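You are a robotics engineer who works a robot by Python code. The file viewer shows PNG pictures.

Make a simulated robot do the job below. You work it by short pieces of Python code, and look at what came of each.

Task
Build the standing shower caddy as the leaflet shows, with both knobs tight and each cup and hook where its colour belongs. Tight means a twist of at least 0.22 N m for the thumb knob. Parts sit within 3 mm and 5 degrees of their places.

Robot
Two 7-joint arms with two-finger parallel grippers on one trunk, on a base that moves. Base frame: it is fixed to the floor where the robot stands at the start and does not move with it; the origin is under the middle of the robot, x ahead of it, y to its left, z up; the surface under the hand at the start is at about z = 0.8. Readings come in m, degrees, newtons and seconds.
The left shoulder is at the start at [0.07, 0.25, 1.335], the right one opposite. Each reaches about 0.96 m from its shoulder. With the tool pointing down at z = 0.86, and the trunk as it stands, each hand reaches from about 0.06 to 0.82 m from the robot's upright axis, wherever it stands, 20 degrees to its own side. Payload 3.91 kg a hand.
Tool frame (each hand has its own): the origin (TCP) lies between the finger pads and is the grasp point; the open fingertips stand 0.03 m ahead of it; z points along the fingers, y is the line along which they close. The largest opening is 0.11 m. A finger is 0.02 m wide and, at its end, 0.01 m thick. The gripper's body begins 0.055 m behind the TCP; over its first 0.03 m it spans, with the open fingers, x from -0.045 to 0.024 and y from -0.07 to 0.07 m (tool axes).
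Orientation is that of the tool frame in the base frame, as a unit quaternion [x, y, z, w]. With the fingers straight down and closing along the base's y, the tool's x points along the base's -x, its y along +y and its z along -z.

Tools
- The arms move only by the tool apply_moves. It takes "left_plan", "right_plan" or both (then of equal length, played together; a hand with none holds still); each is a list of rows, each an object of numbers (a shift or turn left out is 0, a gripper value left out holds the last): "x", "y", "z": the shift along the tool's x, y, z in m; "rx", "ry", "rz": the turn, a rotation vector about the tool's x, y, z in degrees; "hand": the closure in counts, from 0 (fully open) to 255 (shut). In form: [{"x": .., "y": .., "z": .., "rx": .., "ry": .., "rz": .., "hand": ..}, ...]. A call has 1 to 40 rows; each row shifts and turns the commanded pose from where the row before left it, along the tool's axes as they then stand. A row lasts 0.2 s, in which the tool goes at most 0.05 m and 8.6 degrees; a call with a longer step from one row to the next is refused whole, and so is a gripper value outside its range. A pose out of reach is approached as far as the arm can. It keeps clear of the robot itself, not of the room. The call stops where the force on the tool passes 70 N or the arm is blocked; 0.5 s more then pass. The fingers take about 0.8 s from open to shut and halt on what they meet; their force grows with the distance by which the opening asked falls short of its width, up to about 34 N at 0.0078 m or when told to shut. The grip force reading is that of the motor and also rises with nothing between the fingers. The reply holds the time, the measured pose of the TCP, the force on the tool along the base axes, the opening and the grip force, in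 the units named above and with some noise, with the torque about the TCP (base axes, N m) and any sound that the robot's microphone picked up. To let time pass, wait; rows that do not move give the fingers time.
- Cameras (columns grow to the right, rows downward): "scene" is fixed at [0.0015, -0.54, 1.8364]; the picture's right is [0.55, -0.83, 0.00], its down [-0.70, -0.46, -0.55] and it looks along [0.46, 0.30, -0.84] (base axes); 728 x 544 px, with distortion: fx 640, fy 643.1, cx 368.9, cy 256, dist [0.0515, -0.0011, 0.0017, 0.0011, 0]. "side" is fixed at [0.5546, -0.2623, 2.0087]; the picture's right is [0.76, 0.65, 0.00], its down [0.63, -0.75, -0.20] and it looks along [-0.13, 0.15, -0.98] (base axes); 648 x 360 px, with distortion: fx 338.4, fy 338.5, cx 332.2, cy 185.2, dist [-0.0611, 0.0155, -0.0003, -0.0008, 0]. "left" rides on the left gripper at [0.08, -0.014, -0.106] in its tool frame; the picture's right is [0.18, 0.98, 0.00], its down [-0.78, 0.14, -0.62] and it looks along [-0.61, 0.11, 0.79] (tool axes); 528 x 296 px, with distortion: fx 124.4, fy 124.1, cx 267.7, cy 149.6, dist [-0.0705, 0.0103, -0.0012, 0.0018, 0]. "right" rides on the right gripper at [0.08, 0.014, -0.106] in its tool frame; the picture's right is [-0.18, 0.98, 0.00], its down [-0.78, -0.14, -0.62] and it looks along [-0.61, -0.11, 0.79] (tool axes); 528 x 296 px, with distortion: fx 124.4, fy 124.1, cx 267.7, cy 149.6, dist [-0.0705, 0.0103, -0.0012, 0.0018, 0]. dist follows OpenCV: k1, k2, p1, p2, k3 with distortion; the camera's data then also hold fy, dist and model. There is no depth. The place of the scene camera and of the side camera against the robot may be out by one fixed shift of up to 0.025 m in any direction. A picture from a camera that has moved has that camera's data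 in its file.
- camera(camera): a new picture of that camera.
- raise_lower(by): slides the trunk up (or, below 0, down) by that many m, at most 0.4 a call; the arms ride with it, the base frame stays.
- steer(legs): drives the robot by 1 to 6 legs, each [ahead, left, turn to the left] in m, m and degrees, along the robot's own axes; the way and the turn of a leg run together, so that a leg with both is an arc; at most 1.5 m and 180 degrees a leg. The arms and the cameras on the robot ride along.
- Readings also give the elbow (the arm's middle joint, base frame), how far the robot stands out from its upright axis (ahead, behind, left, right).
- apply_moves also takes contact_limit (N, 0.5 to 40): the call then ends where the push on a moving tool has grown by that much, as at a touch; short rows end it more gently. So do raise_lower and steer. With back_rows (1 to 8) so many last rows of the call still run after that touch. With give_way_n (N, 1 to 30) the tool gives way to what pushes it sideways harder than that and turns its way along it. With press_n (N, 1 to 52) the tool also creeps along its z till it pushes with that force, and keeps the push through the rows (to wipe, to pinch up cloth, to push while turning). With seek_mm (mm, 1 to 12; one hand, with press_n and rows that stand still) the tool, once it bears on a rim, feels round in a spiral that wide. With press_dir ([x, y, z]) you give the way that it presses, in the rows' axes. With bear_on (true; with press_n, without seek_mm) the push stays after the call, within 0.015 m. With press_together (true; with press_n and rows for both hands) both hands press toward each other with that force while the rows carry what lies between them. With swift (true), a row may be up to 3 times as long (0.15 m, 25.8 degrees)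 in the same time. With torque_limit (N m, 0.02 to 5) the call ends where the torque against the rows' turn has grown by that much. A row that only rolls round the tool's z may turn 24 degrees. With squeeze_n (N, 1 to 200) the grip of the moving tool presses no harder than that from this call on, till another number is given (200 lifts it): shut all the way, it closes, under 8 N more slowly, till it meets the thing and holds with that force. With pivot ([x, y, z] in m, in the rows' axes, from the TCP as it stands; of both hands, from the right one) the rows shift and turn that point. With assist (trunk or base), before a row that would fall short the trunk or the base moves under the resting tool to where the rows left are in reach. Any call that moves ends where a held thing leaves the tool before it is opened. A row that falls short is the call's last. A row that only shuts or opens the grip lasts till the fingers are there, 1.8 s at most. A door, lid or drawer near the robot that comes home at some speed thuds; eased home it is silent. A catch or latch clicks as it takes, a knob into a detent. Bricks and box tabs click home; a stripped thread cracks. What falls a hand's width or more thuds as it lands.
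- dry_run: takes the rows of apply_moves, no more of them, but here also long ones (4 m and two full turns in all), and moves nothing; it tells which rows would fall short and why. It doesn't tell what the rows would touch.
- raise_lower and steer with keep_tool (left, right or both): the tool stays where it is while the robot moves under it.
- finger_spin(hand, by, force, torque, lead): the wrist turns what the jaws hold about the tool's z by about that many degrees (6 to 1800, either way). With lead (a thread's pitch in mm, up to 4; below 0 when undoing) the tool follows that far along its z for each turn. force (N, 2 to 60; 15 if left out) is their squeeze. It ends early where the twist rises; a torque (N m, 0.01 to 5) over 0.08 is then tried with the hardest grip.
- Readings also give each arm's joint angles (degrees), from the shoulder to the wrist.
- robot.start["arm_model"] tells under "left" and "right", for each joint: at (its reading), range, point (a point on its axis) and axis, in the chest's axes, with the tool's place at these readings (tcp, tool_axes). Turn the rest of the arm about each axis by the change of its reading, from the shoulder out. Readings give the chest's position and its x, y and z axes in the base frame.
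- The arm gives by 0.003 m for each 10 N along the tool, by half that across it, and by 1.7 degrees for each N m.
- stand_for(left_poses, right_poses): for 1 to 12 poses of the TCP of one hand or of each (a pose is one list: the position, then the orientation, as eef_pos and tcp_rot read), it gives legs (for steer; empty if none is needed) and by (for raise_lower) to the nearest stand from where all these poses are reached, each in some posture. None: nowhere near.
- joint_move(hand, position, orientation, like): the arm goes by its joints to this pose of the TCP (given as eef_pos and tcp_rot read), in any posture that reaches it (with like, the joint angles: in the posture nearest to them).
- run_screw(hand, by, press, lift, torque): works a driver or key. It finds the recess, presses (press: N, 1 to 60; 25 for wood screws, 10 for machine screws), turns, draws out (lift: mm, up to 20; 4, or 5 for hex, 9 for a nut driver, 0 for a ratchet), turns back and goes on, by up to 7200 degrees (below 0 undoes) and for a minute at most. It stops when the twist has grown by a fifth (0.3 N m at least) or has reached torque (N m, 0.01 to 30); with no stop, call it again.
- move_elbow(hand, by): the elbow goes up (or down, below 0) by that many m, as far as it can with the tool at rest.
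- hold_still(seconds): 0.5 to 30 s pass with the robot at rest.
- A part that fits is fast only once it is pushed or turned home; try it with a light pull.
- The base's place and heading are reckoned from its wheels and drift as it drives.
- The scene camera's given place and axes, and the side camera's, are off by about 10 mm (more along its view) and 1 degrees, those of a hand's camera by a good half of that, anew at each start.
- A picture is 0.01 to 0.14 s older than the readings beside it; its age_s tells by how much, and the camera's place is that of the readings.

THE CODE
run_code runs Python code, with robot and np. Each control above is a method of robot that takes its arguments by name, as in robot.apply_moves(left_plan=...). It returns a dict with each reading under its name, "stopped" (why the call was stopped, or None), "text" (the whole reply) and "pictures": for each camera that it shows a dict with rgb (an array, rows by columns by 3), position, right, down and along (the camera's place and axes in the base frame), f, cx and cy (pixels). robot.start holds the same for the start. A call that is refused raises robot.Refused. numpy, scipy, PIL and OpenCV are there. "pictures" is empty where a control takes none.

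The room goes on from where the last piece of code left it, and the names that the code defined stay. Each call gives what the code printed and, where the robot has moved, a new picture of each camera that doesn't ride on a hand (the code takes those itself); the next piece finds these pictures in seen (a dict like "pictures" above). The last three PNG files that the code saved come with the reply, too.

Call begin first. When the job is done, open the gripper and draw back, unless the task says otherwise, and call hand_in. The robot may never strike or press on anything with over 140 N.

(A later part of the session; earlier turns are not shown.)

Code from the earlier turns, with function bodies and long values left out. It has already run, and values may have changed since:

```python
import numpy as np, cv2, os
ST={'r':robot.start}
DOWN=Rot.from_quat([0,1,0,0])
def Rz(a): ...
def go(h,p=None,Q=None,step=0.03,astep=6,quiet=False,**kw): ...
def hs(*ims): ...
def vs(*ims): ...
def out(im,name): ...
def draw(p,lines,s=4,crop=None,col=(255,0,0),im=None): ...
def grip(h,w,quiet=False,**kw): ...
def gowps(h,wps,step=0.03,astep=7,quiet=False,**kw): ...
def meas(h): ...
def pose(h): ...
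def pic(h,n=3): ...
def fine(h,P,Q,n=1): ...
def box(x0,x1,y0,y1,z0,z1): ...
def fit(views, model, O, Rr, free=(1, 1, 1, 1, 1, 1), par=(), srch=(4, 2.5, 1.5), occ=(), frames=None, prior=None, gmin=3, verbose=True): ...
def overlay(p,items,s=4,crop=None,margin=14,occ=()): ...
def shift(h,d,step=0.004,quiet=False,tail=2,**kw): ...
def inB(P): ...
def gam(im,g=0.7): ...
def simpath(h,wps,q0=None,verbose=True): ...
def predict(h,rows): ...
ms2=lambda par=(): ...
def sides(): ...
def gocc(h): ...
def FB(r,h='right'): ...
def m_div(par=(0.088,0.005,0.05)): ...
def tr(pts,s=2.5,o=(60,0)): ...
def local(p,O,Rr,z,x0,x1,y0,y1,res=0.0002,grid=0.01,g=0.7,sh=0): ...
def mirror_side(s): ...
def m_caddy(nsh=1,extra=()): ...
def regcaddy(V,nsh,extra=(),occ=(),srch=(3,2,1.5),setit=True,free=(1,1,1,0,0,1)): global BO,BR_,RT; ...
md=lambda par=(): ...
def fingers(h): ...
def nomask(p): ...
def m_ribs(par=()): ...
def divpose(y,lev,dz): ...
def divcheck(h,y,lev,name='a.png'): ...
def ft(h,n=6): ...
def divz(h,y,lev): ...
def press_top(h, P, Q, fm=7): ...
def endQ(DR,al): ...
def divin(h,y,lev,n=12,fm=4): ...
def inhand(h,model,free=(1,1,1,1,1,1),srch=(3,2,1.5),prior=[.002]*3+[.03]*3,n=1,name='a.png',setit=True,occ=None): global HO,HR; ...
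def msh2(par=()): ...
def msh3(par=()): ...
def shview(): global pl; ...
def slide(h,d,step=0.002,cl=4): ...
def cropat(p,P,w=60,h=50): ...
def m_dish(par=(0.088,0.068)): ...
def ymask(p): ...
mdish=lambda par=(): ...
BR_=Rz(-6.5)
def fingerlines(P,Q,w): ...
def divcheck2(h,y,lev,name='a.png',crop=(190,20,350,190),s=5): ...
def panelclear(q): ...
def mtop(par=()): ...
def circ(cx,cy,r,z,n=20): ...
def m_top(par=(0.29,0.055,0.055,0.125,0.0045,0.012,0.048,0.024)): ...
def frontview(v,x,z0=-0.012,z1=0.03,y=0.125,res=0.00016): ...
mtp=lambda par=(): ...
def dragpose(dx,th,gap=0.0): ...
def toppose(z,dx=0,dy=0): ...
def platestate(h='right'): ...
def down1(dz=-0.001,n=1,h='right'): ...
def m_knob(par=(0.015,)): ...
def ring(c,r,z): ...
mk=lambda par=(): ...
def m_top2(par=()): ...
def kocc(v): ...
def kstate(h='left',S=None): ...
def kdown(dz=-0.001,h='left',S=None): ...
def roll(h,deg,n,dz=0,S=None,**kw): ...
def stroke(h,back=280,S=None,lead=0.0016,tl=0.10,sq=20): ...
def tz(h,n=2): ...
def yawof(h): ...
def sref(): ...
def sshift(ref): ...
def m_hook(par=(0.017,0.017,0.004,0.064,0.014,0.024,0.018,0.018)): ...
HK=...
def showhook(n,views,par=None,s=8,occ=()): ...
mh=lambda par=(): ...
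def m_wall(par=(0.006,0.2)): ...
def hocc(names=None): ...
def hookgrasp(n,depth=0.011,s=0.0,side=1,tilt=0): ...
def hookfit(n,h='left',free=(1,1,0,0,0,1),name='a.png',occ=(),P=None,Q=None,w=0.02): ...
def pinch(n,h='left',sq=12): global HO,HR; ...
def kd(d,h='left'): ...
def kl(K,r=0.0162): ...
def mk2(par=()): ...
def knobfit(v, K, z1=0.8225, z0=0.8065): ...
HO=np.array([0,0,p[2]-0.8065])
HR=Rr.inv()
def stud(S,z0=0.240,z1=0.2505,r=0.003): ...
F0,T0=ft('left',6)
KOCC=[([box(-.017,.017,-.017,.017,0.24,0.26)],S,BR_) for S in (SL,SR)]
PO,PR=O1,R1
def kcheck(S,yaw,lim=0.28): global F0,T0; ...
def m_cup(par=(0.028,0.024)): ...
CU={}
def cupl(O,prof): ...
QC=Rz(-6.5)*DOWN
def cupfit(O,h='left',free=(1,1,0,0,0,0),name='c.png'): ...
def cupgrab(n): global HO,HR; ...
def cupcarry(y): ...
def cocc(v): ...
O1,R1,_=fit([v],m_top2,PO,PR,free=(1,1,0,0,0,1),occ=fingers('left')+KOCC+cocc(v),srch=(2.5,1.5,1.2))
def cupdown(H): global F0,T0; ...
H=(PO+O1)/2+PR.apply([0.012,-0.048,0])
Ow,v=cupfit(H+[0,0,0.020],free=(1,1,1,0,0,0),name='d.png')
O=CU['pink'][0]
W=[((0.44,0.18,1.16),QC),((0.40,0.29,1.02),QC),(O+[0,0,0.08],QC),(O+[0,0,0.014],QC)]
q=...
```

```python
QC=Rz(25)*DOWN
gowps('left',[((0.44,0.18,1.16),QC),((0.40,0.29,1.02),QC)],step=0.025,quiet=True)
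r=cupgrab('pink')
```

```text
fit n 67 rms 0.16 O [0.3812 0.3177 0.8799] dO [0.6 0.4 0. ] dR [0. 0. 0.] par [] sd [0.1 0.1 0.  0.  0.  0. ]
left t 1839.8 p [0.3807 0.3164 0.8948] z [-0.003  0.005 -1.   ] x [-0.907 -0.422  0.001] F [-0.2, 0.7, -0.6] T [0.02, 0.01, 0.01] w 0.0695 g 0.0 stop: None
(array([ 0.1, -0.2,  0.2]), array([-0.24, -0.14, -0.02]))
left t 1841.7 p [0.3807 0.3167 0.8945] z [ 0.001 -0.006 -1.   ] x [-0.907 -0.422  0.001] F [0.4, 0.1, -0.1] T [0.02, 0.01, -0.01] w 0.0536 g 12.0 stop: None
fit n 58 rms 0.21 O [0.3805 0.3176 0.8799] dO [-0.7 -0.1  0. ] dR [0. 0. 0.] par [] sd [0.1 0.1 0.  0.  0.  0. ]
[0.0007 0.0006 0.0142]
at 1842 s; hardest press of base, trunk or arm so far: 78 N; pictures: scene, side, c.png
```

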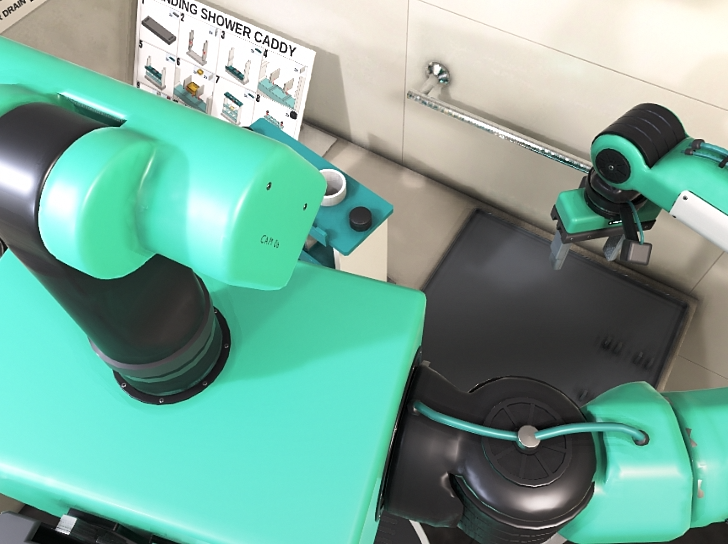

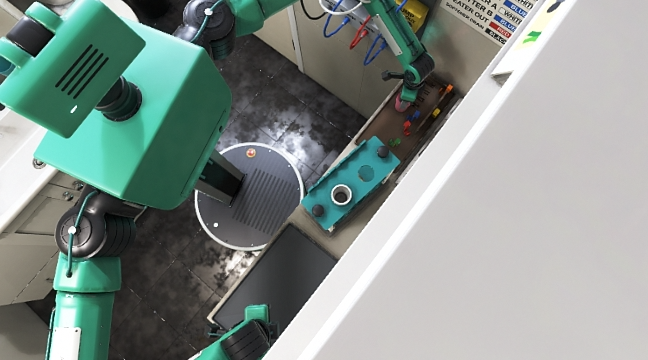

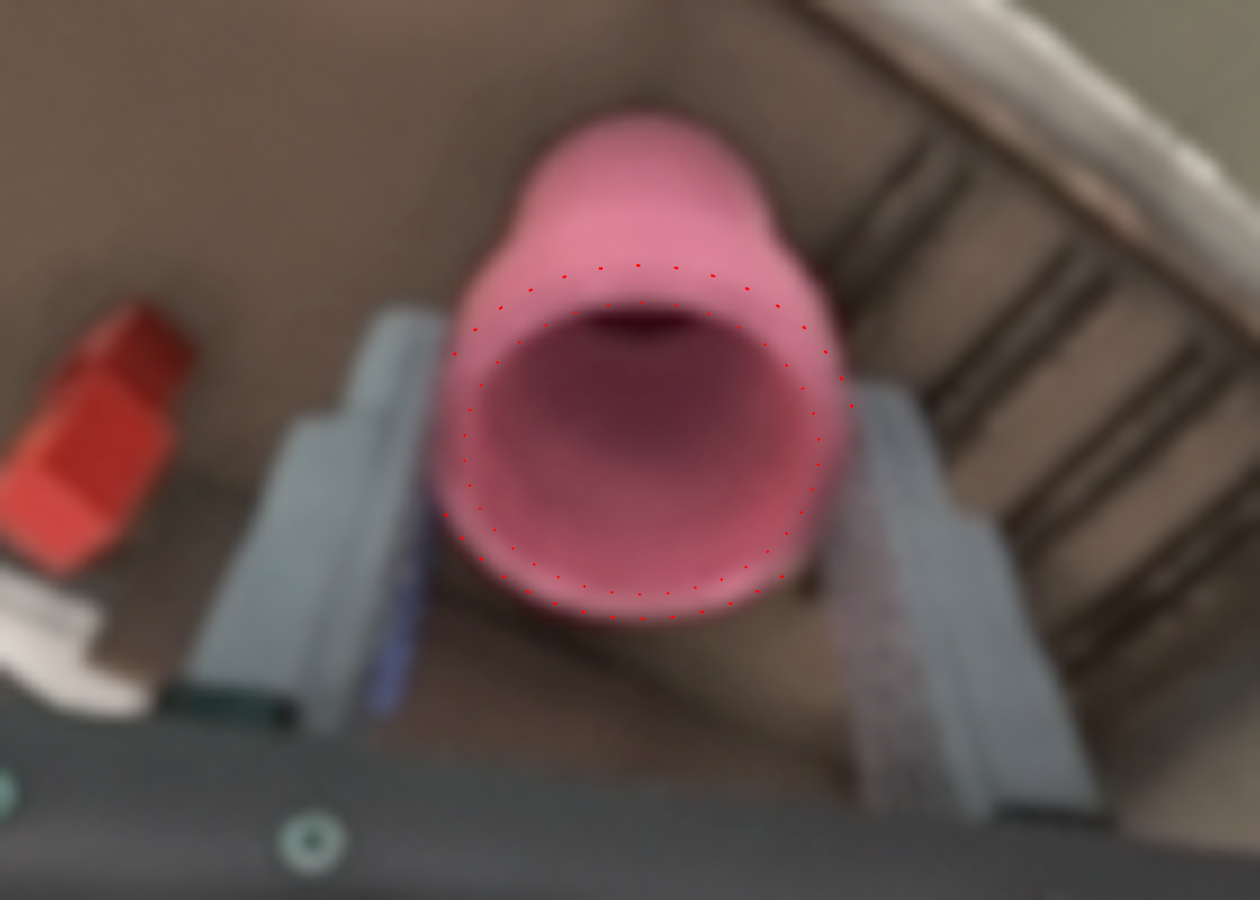

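```python
H=cupcarry(0.048)
v=nomask(pic('left'))
WOCC=[([box(-.029,.029,-.029,.029,0,0.021)],PO+PR.apply([0.012,-0.048,0]),PR)]
O1,R1,_=fit([v],m_top2,PO,PR,free=(1,1,0,0,0,1),occ=fingers('left')+KOCC+cocc(v)+WOCC,srch=(2.5,1.5,1.2)); print(inB(O1),(BR_.inv()*R1).as_rotvec(degrees=True))
assert np.linalg.norm(O1-PO)<0.0025
H=(PO+O1)/2+PR.apply([0.012,0.048,0])
cupdown(H)
v=nomask(pic('left')); out(gam(draw(v,[],6,(130,30,380,170)),0.9),'c.png')
```

```text
[  84.   71. -100.   94.   87.  -74.   31.] elbow [0.04 0.33 1.31] wrist [0.39 0.31 1.21] m 41 e 0.0 clear 0.191 None
   panel (np.float64(0.014), np.float64(0.084))
[ 98.  66. -93. 105.  94. -94.  46.] elbow [0.07 0.33 1.36] wrist [0.42 0.21 1.39] m 21 e 0.0 clear 0.178 None
   panel (np.float64(0.018), np.float64(0.088))
[ 98.  40. -92. 111.  97. -91.  79.] elbow [0.23 0.26 1.38] wrist [ 0.47 -0.03  1.39] m 21 e 0.0 clear 0.171 None
   panel (np.float64(0.088), np.float64(0.158))
left t 1850.7 p [ 0.4674 -0.0294  1.195 ] z [ 0.002 -0.002 -1.   ] x [-0.906 -0.424 -0.002] F [0.9, 0.7, -0.1] T [-0.01, -0.01, -0.03] w 0.0536 g 12.0 stop: None
fit n 64 rms 0.22 O [ 0.4496 -0.0767  1.0643] dO [-0.7 -0.1  0. ] dR [ 0.   0.  -0.1] par [] sd [0.1 0.2 0.  0.  0.  1.8]
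[-0.0005 -0.0005  0.24  ] [0.     0.     0.0265]
(array([-0.1,  0.2, -0.1]), array([ 0.02, -0.04,  0.09]))
[ 0.4 -0.5 71.7] [ 0.2 -0.4 -0.2] None
[-0.4 -0.8 67.3] [-0.5 -0.1 -0.7] None
[-0.6 -0.6 62.5] [ 0. -0.  0.] None
[ 0.2 -0.6 57. ] [ 0.  -0.3 -0.7] None
[-0.5 -0.2 50.9] [-0.7 -0.1 -0.8] None
[-0.8 -0.6 46.2] [-0.   0.3 -0.2] None
[-0.1 -1.1 42.1] [-0.2 -0.1 -0.1] None
[ 0.1 -0.6 37.3] [-0.1  0.7  0. ] None
[-0.8 -0.9 32.2] [ 0.1  0.3 -0.1] None
[-0.3 -0.9 30.2] [1.  0.9 0.1] None
[-0.5 -0.5 29.5] [-1.   0.6 -0.1] None
[ 0.4 -0.2 27.7] [ 0.4  0.2 -0.3] None
[-1.3 -0.7 26.9] [-0.5  0.5 -0.6] None
[ 0.3 -0.9 24. ] [0.5 0.2 0.3] None
[ 0.3  0.4 23.6] [ 1.6 -1.7 -0.6] None
[-0.6 -0.5 22.2] [ 1.6 -1.1 -0.2] None
[-0.1 -0.1 21.4] [ 1.4 -0.1 -0.4] None
[-0.1  0.4 21.5] [ 1.4 -1.5  0.6] None
[-0.4 -0.7 20.3] [ 2.7 -1.7  2.2] None
at 1878 s; hardest press of base, trunk or arm so far: 78 N; pictures: scene, side, c.png
```

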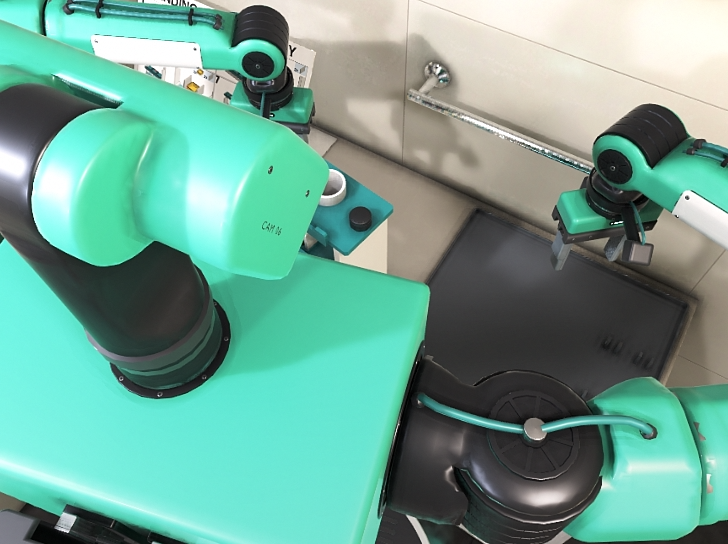

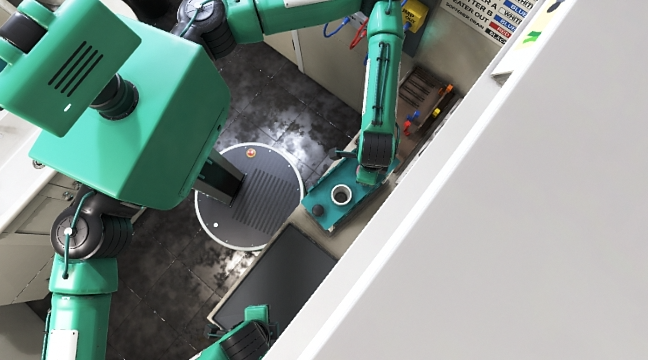

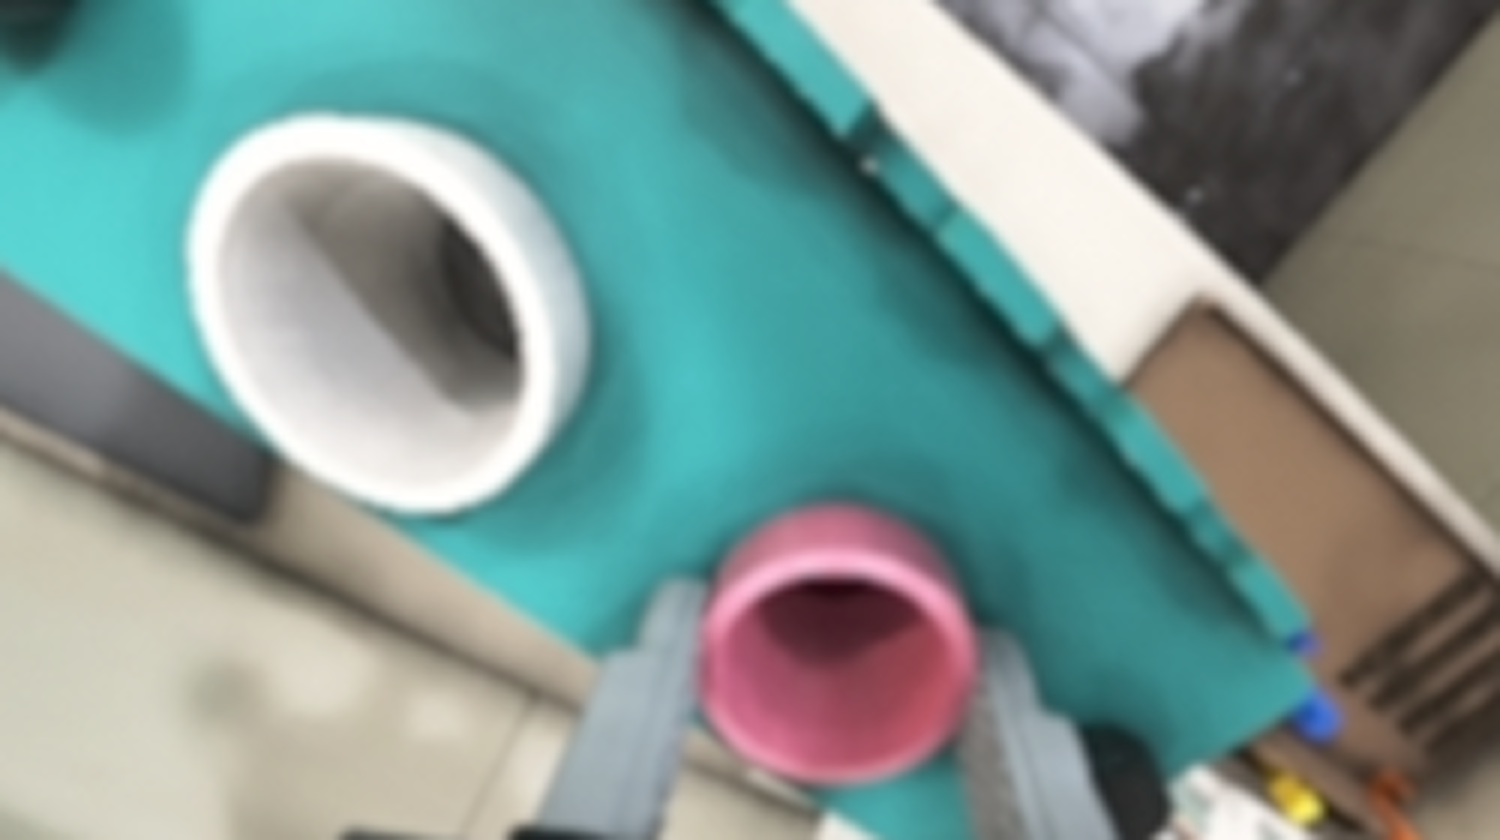

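```python
grip('left',0.060,quiet=True); grip('left',0.070,quiet=False)
shift('left',[0,0,0.05],step=0.008,quiet=True)
Op,v=cupfit(H+[0,0,0.020],free=(1,1,1,0,0,0),name='d.png'); print(PR.inv().apply(Op-PO))
def PP(v): return PO+PR.apply(np.array(v,float))
W=[(PP((-0.03,0.0,0.075)),PR*Rz(0)*DOWN),(PP((-0.058,0.0,0.075)),PR*Rz(-90)*DOWN),(PP((-0.058,0.02,0.075)),PR*Rz(80)*DOWN)]
q=None
for w in W:
    q=simpath('left',[w],q); print('   panel',panelclear(q))
```

```text
left t 1879.2 p [ 0.4674 -0.0288  1.0988] z [-0.002 -0.002 -1.   ] x [-0.907 -0.422  0.002] F [0.7, 0.2, 0.8] T [-0.01, 0.06, 0.02] w 0.0698 g 0.0 stop: None
fit n 79 rms 0.15 O [ 0.4676 -0.03    1.0841] dO [ 0.4  0.2 -0.2] dR [0. 0. 0.] par [] sd [0.2 0.1 0.4 0.  0.  0. ]
[0.012  0.0482 0.0198]
[ 92.  38. -94. 121.  91. -87.  58.] elbow [0.24 0.25 1.35] wrist [ 0.42 -0.07  1.33] m 23 e 0.0 clear 0.115 0.258
   panel (np.float64(0.093), np.float64(0.163))
[ 92.  41. -93. 125.  90. -87. -30.] elbow [0.23 0.26 1.35] wrist [ 0.39 -0.07  1.33] m 19 e 0.0 clear 0.115 0.266
   panel (np.float64(0.083), np.float64(0.153))
[ 93.  44. -94. 125.  90. -87. 137.] elbow [0.21 0.27 1.35] wrist [ 0.39 -0.05  1.33] m 19 e 0.0 clear 0.115 0.286
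   panel (np.float64(0.073), np.float64(0.143))
at 1881 s; hardest press of base, trunk or arm so far: 78 N; pictures: scene, side, d.png
```

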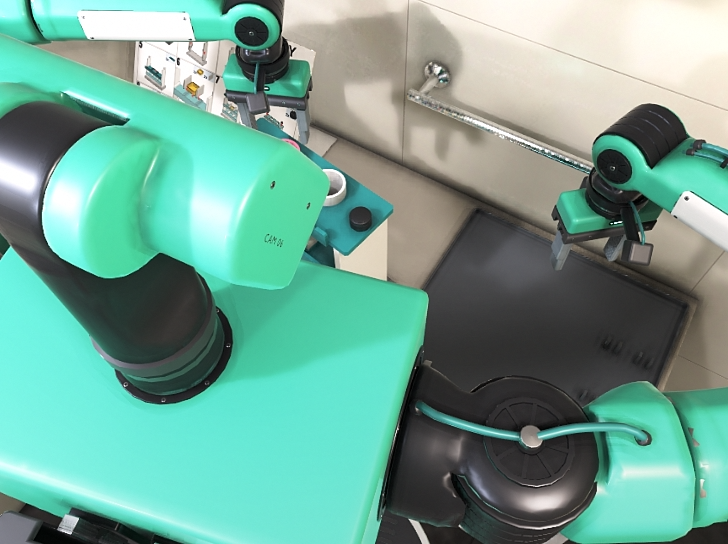

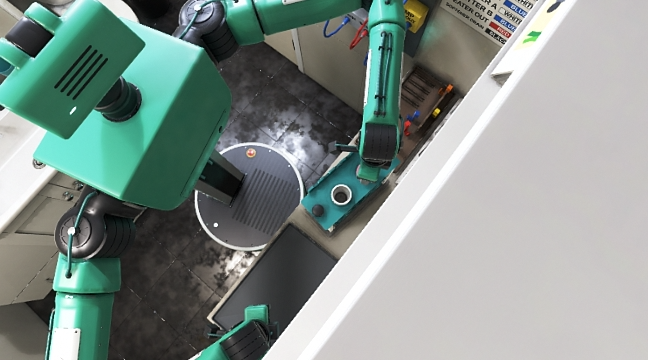

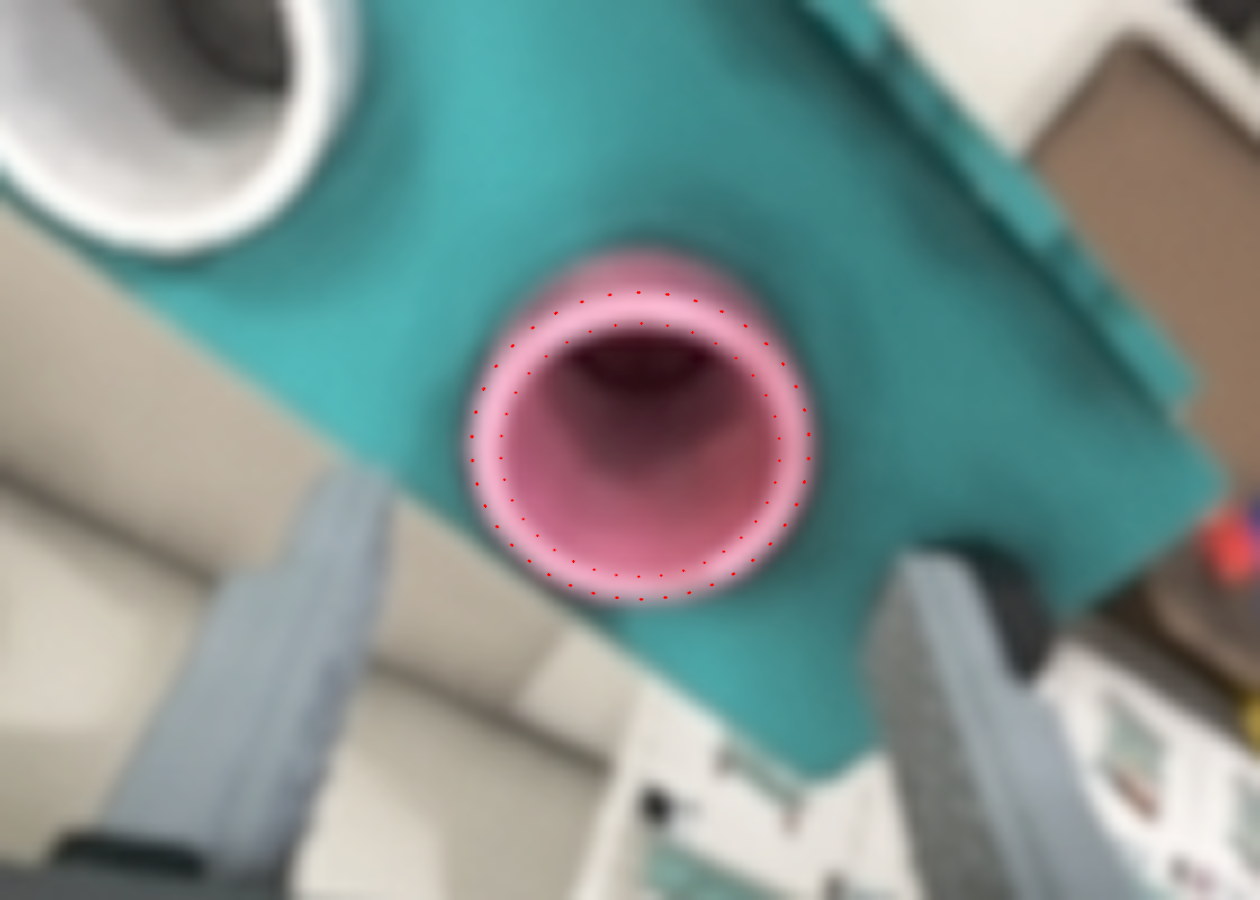

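```python
grip('left',0.105,quiet=True)
W=[(PP((-0.05,0.0,0.07)),PR*DOWN),(PP((-0.058,0.0,0.062)),PR*Rz(-90)*DOWN),(PP((-0.058,-0.05,0.062)),PR*Rz(-90)*DOWN),(PP((-0.058,0.0,0.062)),PR*Rz(-150)*DOWN)]
VR=[]
for w in W:
    go('left',*w,step=0.02,quiet=True); VR.append(nomask(pic('left')))
def rail(par=(-0.061,-0.055,0.018,0.010,0.010,0.108)):
    x0,x1,zt,zf,hw,L=par; ys=[-L]; 
    for c in(-0.08,-0.04,0,0.04,0.08): ys+=[c-hw,c+hw]
    ys+=[L]; Ls=[]
    for i in range(len(ys)-1):
        z=zt if i%2==0 else zf
        Ls.append([(x0,ys[i],z),(x1,ys[i],z),(x1,ys[i+1],z),(x0,ys[i+1],z),(x0,ys[i],z)])
    return Ls
def raill(O,R_,**k): return [[O+R_.apply(p) for p in l] for l in rail(**k)]
ims=[]
for v in VR:
    cr=(165,10,375,160); ims.append(hs(gam(draw(v,[],4.4,cr),0.8),gam(draw(v,raill(PO,PR),4.4,cr),0.8)))
out(vs(*ims[:2]),'c.png'); out(vs(*ims[2:]),'d.png')
```

```text
at 1892 s; hardest press of base, trunk or arm so far: 78 N; pictures: scene, side, c.png, d.png
```

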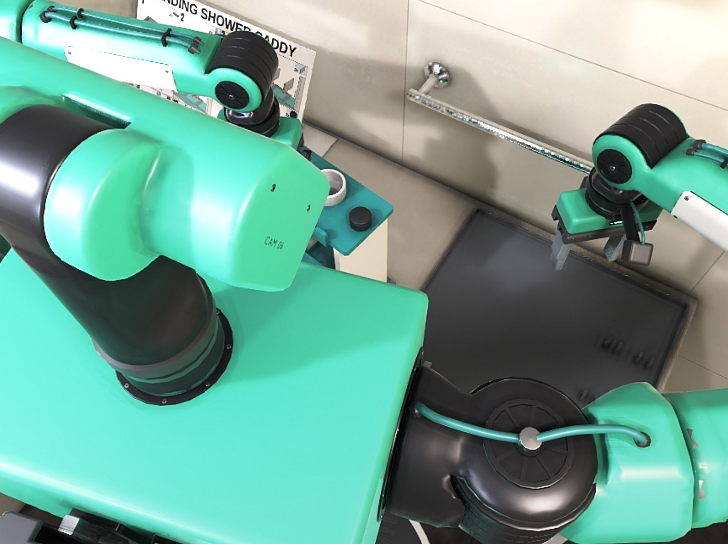

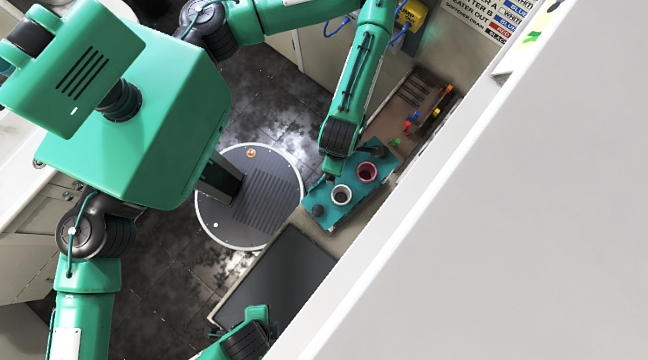

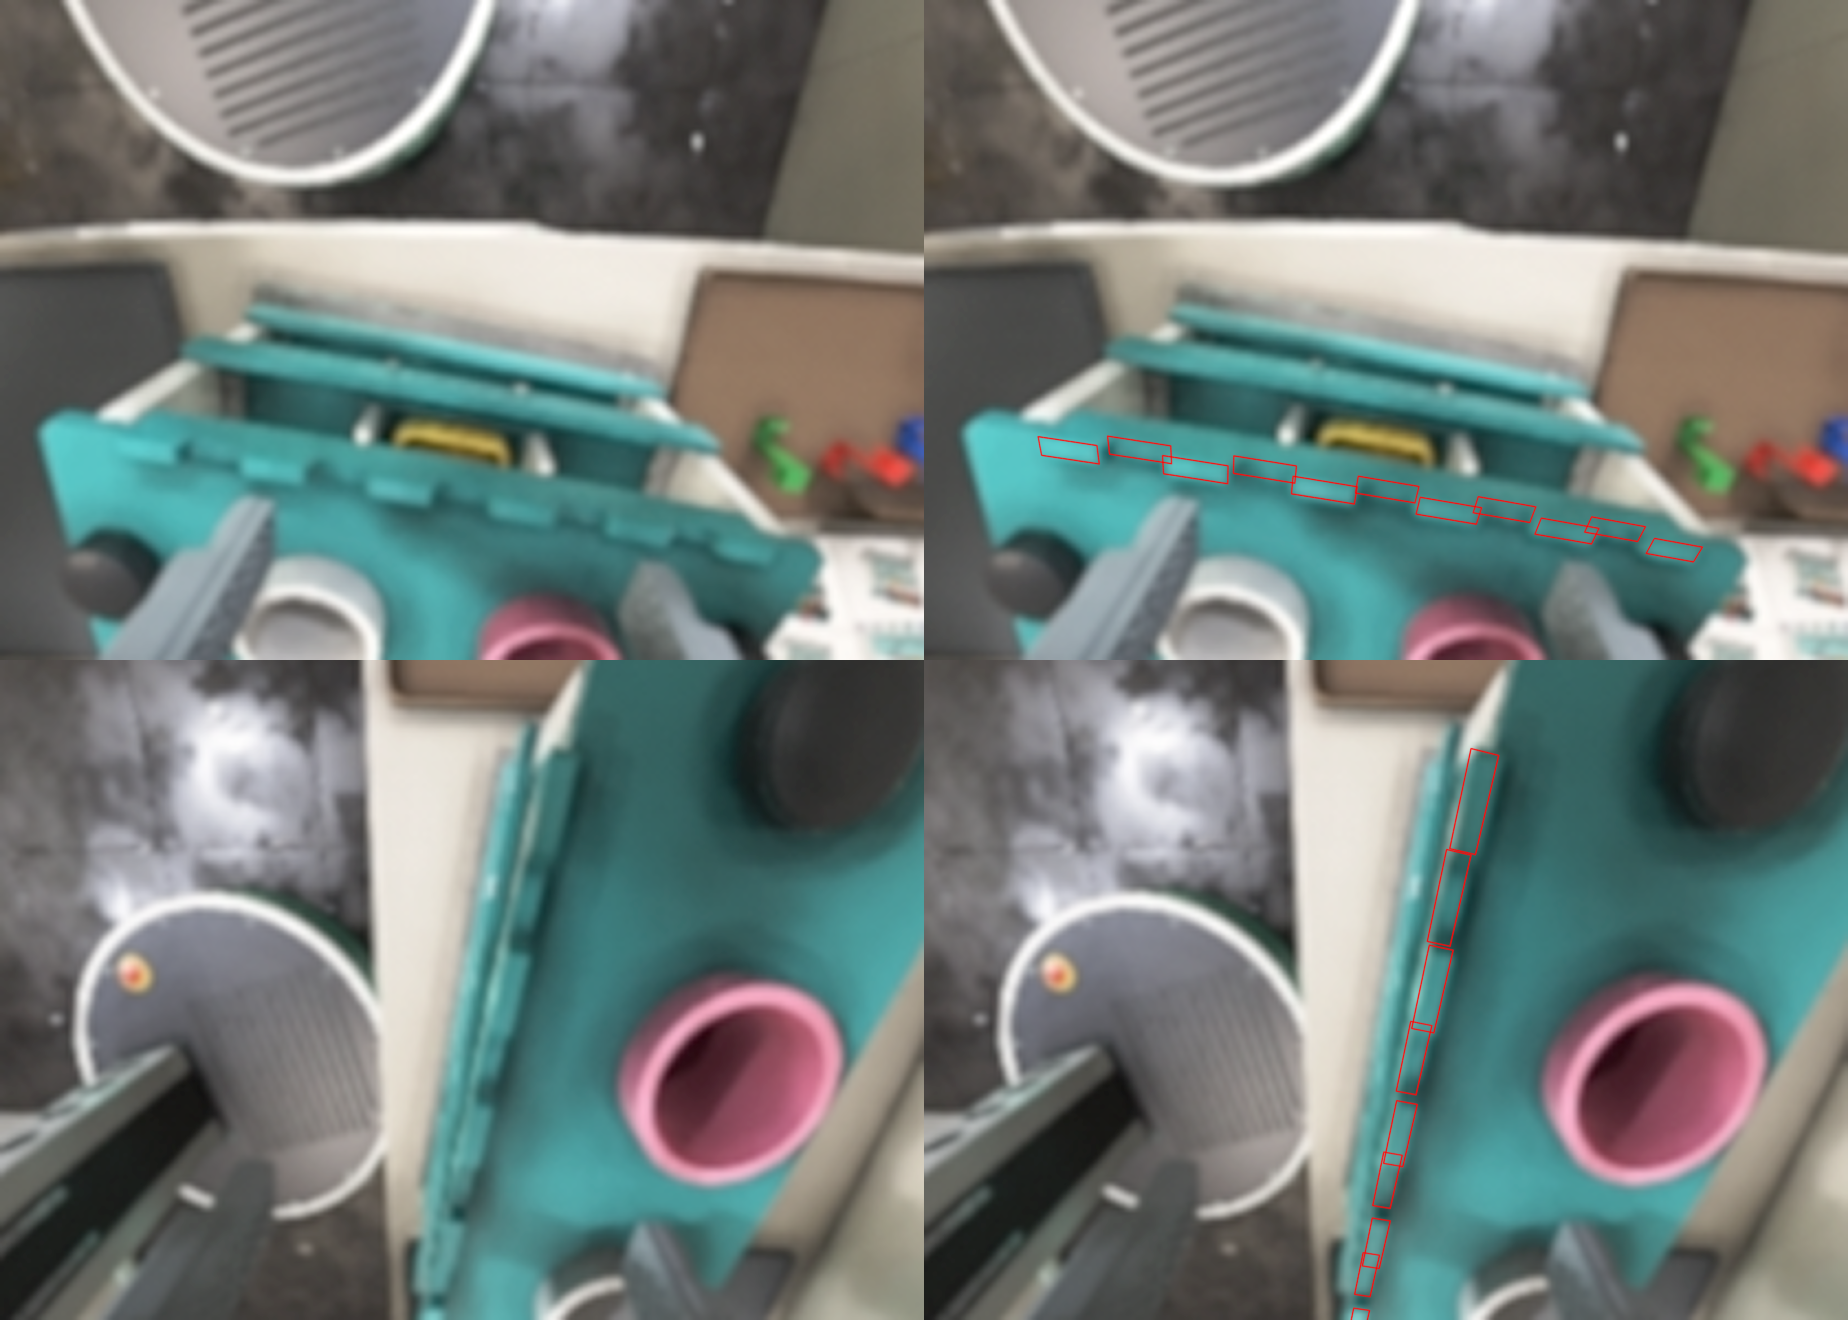

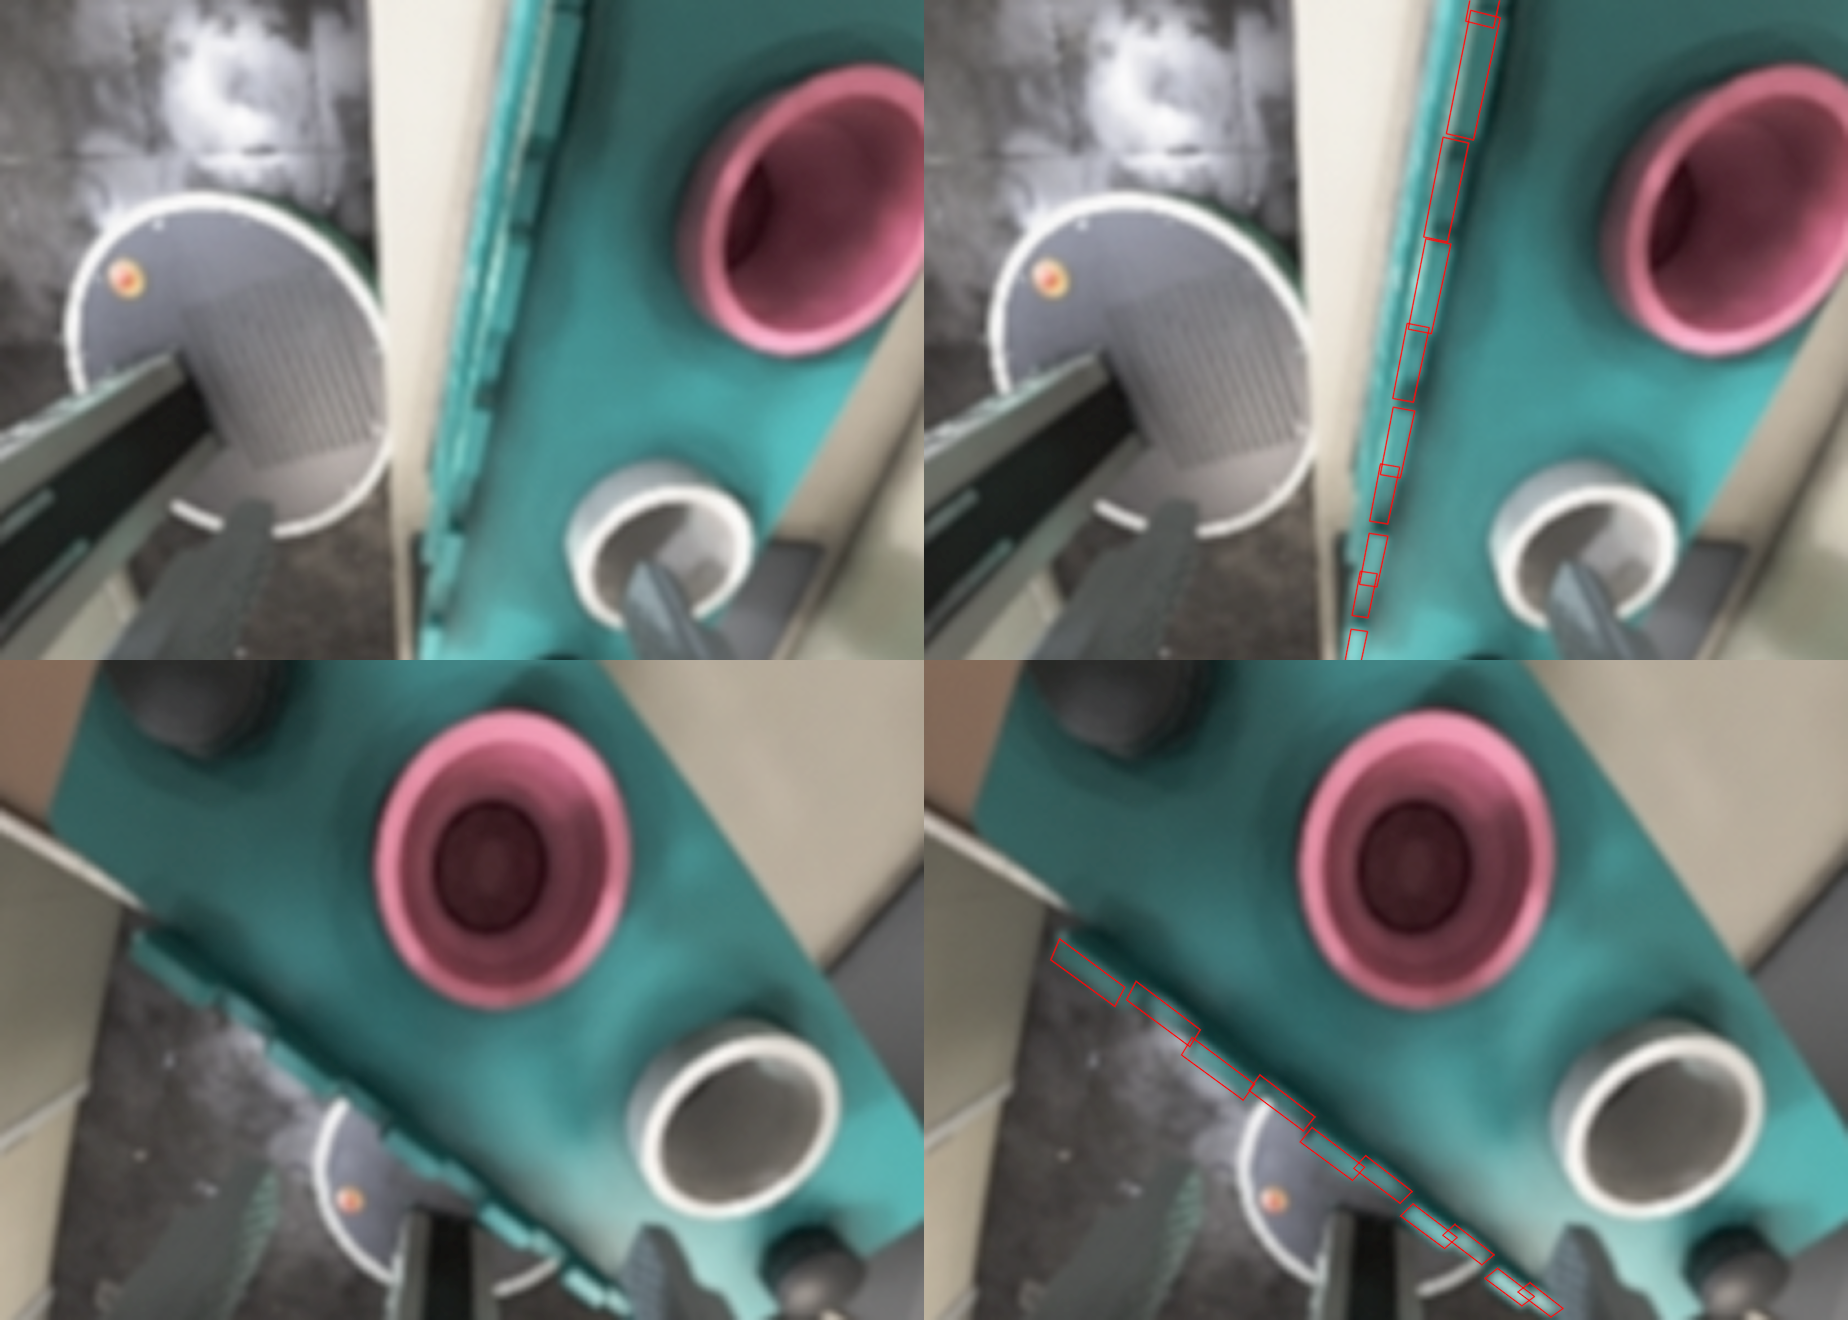

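```python
def simall(W):
    q=None
    for w in W:
        q=simpath('left',[w],q); print('   panel',panelclear(q))
def tohook(n,side=1,tilt=0,s=0.0,via=None):
    P,Q=hookgrasp(n,side=side,tilt=tilt,s=s); p,Rr=pose('left')
    W=[(np.r_[p[:2],max(p[2],1.15)],Rr),((0.41,0.19,1.15),via or Rz(-60)*DOWN),((P[0],min(max(P[1],0.24),0.36),1.01),Q),(P+[0,0,0.05],Q)]
    return W
grip('left',0.0205,quiet=True)
W=tohook('green',via=Rz(-90)*DOWN); simall(W)
gowps('left',W,step=0.025)
P,Q=hookgrasp('green')
go('left',P+[0,0,0.024],Q,step=0.006,quiet=True); print(fine('left',P+[0,0,0.024],Q))
O1,R1,v=hookfit('green',P=P,Q=Q,w=0.0205,name='c.png')
```

```text
[ 95.  41. -94. 125.  93. -87. -90.] elbow [0.23 0.26 1.36] wrist [ 0.39 -0.07  1.34] m 18 e 0.0 clear 0.107 0.287
   panel (np.float64(0.083), np.float64(0.153))
[ 96.  66. -96. 109.  92. -89. -65.] elbow [0.07 0.33 1.35] wrist [0.41 0.19 1.34] m 19 e 0.0 clear 0.126 None
   panel (np.float64(0.019), np.float64(0.089))
[  84.   59. -101.   91.   86.  -74.  -75.] elbow [0.11 0.32 1.3 ] wrist [0.46 0.24 1.2 ] m 28 e 0.0 clear 0.122 None
   panel (np.float64(0.03), np.float64(0.1))
[  78.   54. -103.   93.   81.  -68.  -66.] elbow [0.14 0.3  1.28] wrist [0.46 0.18 1.13] m 42 e 0.0 clear 0.061 None
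   panel (np.float64(0.043), np.float64(0.113))
left t 1902.4 p [0.4617 0.1807 0.9441] z [-0.006  0.006 -1.   ] x [-0.003  1.     0.006] F [0.2, -0.6, -0.4] T [0.02, -0.04, -0.02] w 0.0207 g 0.0 stop: None
(array([ 0.2, -0.1, -0.2]), array([ 0.07, -0.27, -0.33]))
fit n 56 rms 0.2 O [0.4629 0.1802 0.8723] dO [0.9 0.2 0. ] dR [0.   0.   0.79] par [] sd [ 0.2  0.3  0.   0.   0.  17.2]
at 1905 s; hardest press of base, trunk or arm so far: 78 N; pictures: scene, side, c.png
```

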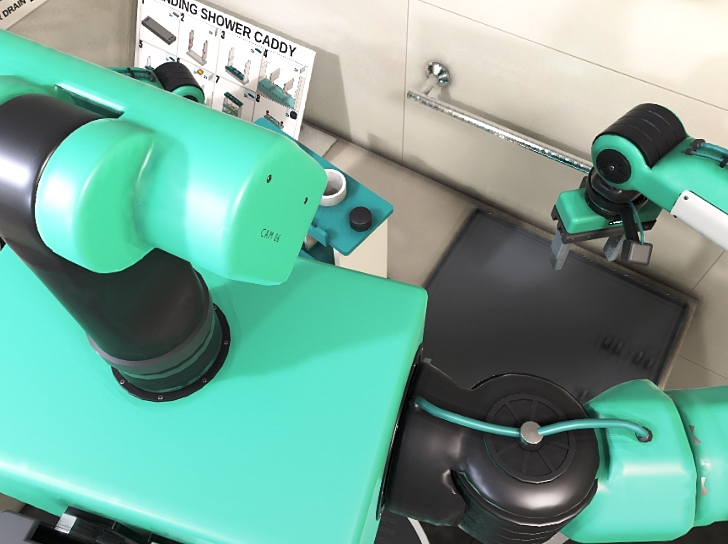

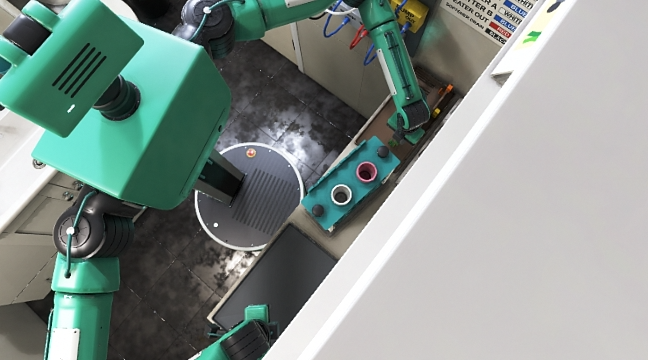

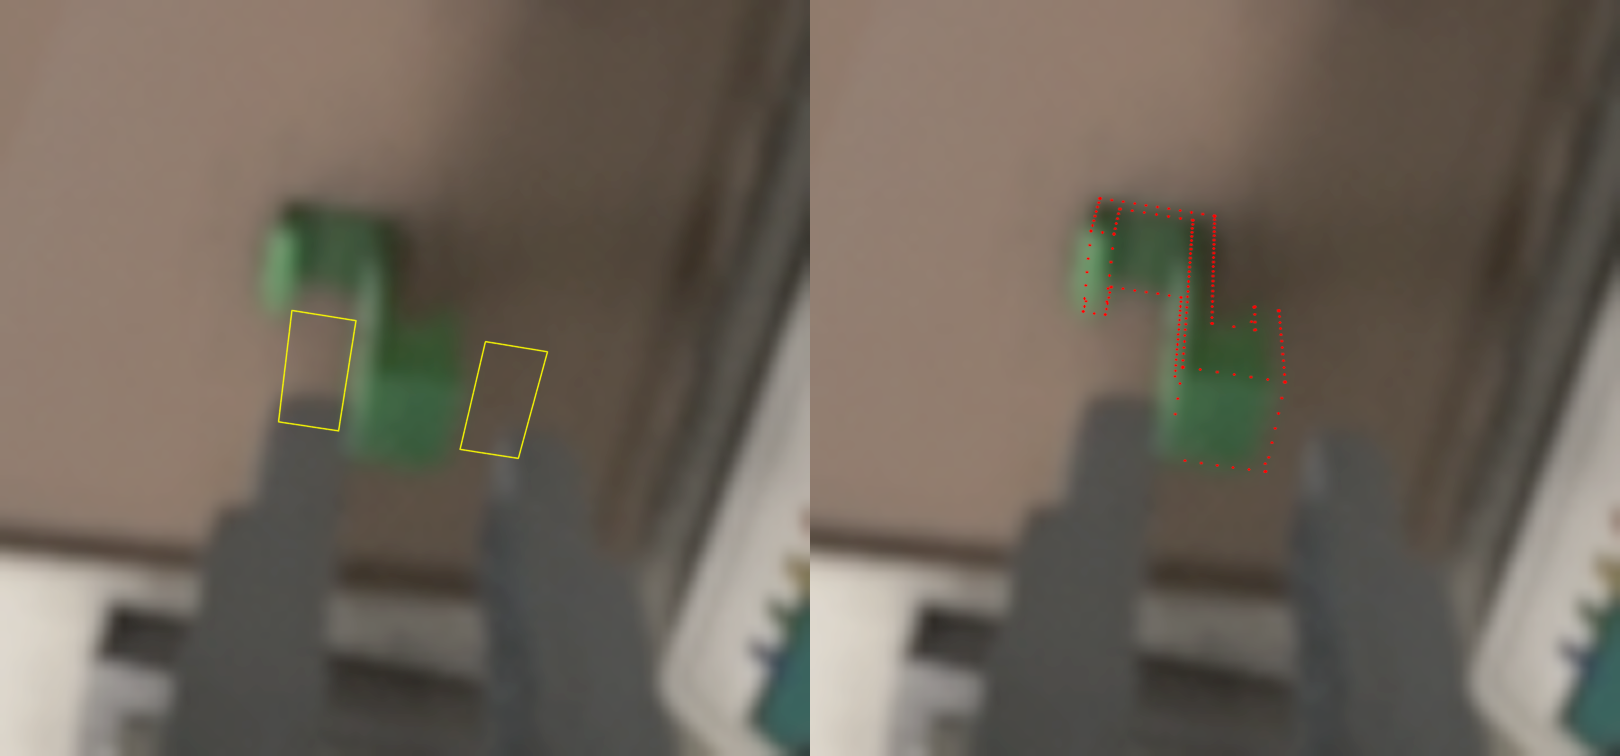

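```python
def hookpick(n,side=1,tilt=0,s=0.0,lift=0.03):
    global HO,HR
    P,Q=hookgrasp(n,side=side,tilt=tilt,s=s)
    fine('left',P+[0,0,0.02],Q)
    r=go('left',P,Q,step=0.003,contact_limit=2.5)
    if r['stopped']: return False
    print(fine('left',P,Q))
    r=pinch(n,sq=12)
    if not 0.012<r['left_width']<0.0175: return False
    r=shift('left',[0,0,lift],step=0.003,quiet=False,contact_limit=3)
    return not r['stopped']
def hookinhand(name='c.png',free=(1,1,0,1,0,0),extra=()):
    v=nomask(pic('left')); O=v['tp']+v['tR'].apply(HO); R_=v['tR']*HR
    w=ST['r']['left_width']/2
    fo=[([box(-.01,.01,s*w,s*(w+.01),-.06,.03) for s in(1,-1)],v['tp'],v['tR'])]
    cr=cropat(v,O-[0,0,0.02],40,42)
    out(hs(gam(draw(v,[],10,cr),0.7),gam(overlay(v,[(mh(),O,R_)]+list(extra),10,cr),0.7)),name); return v
HK['green']=(np.array([0.4620,0.1802,0.8723]),Rz(0.3))
grip('left',0.022,quiet=True)
ok=hookpick('green'); print(ok)
v=hookinhand()
```

```text
left t 1908.8 p [0.4628 0.1793 0.891 ] z [ 0.  0. -1.] x [-0.011  1.     0.   ] F [-0.1, 0.4, 0.7] T [-0.02, -0.02, 0.03] w 0.0218 g 0.0 stop: None
(array([ 0. , -0.1, -0.1]), array([-0.05,  0.08, -0.16]))
left t 1910.6 p [0.4621 0.1795 0.8912] z [-0.003 -0.003 -1.   ] x [-0.003  1.    -0.003] F [-0.3, 0.0, 0.1] T [-0.03, 0.02, -0.01] w 0.0143 g 10.2 stop: None
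[0.0002 0.     0.0189]
left t 1913.2 p [0.4613 0.1807 0.9214] z [-0.003 -0.003 -1.   ] x [-0.003  1.    -0.003] F [0.2, 1.6, 0.0] T [0.03, 0.0, 0.03] w 0.0143 g 9.8 stop: None
True
at 1913 s; hardest press of base, trunk or arm so far: 78 N; pictures: scene, side, c.png
```

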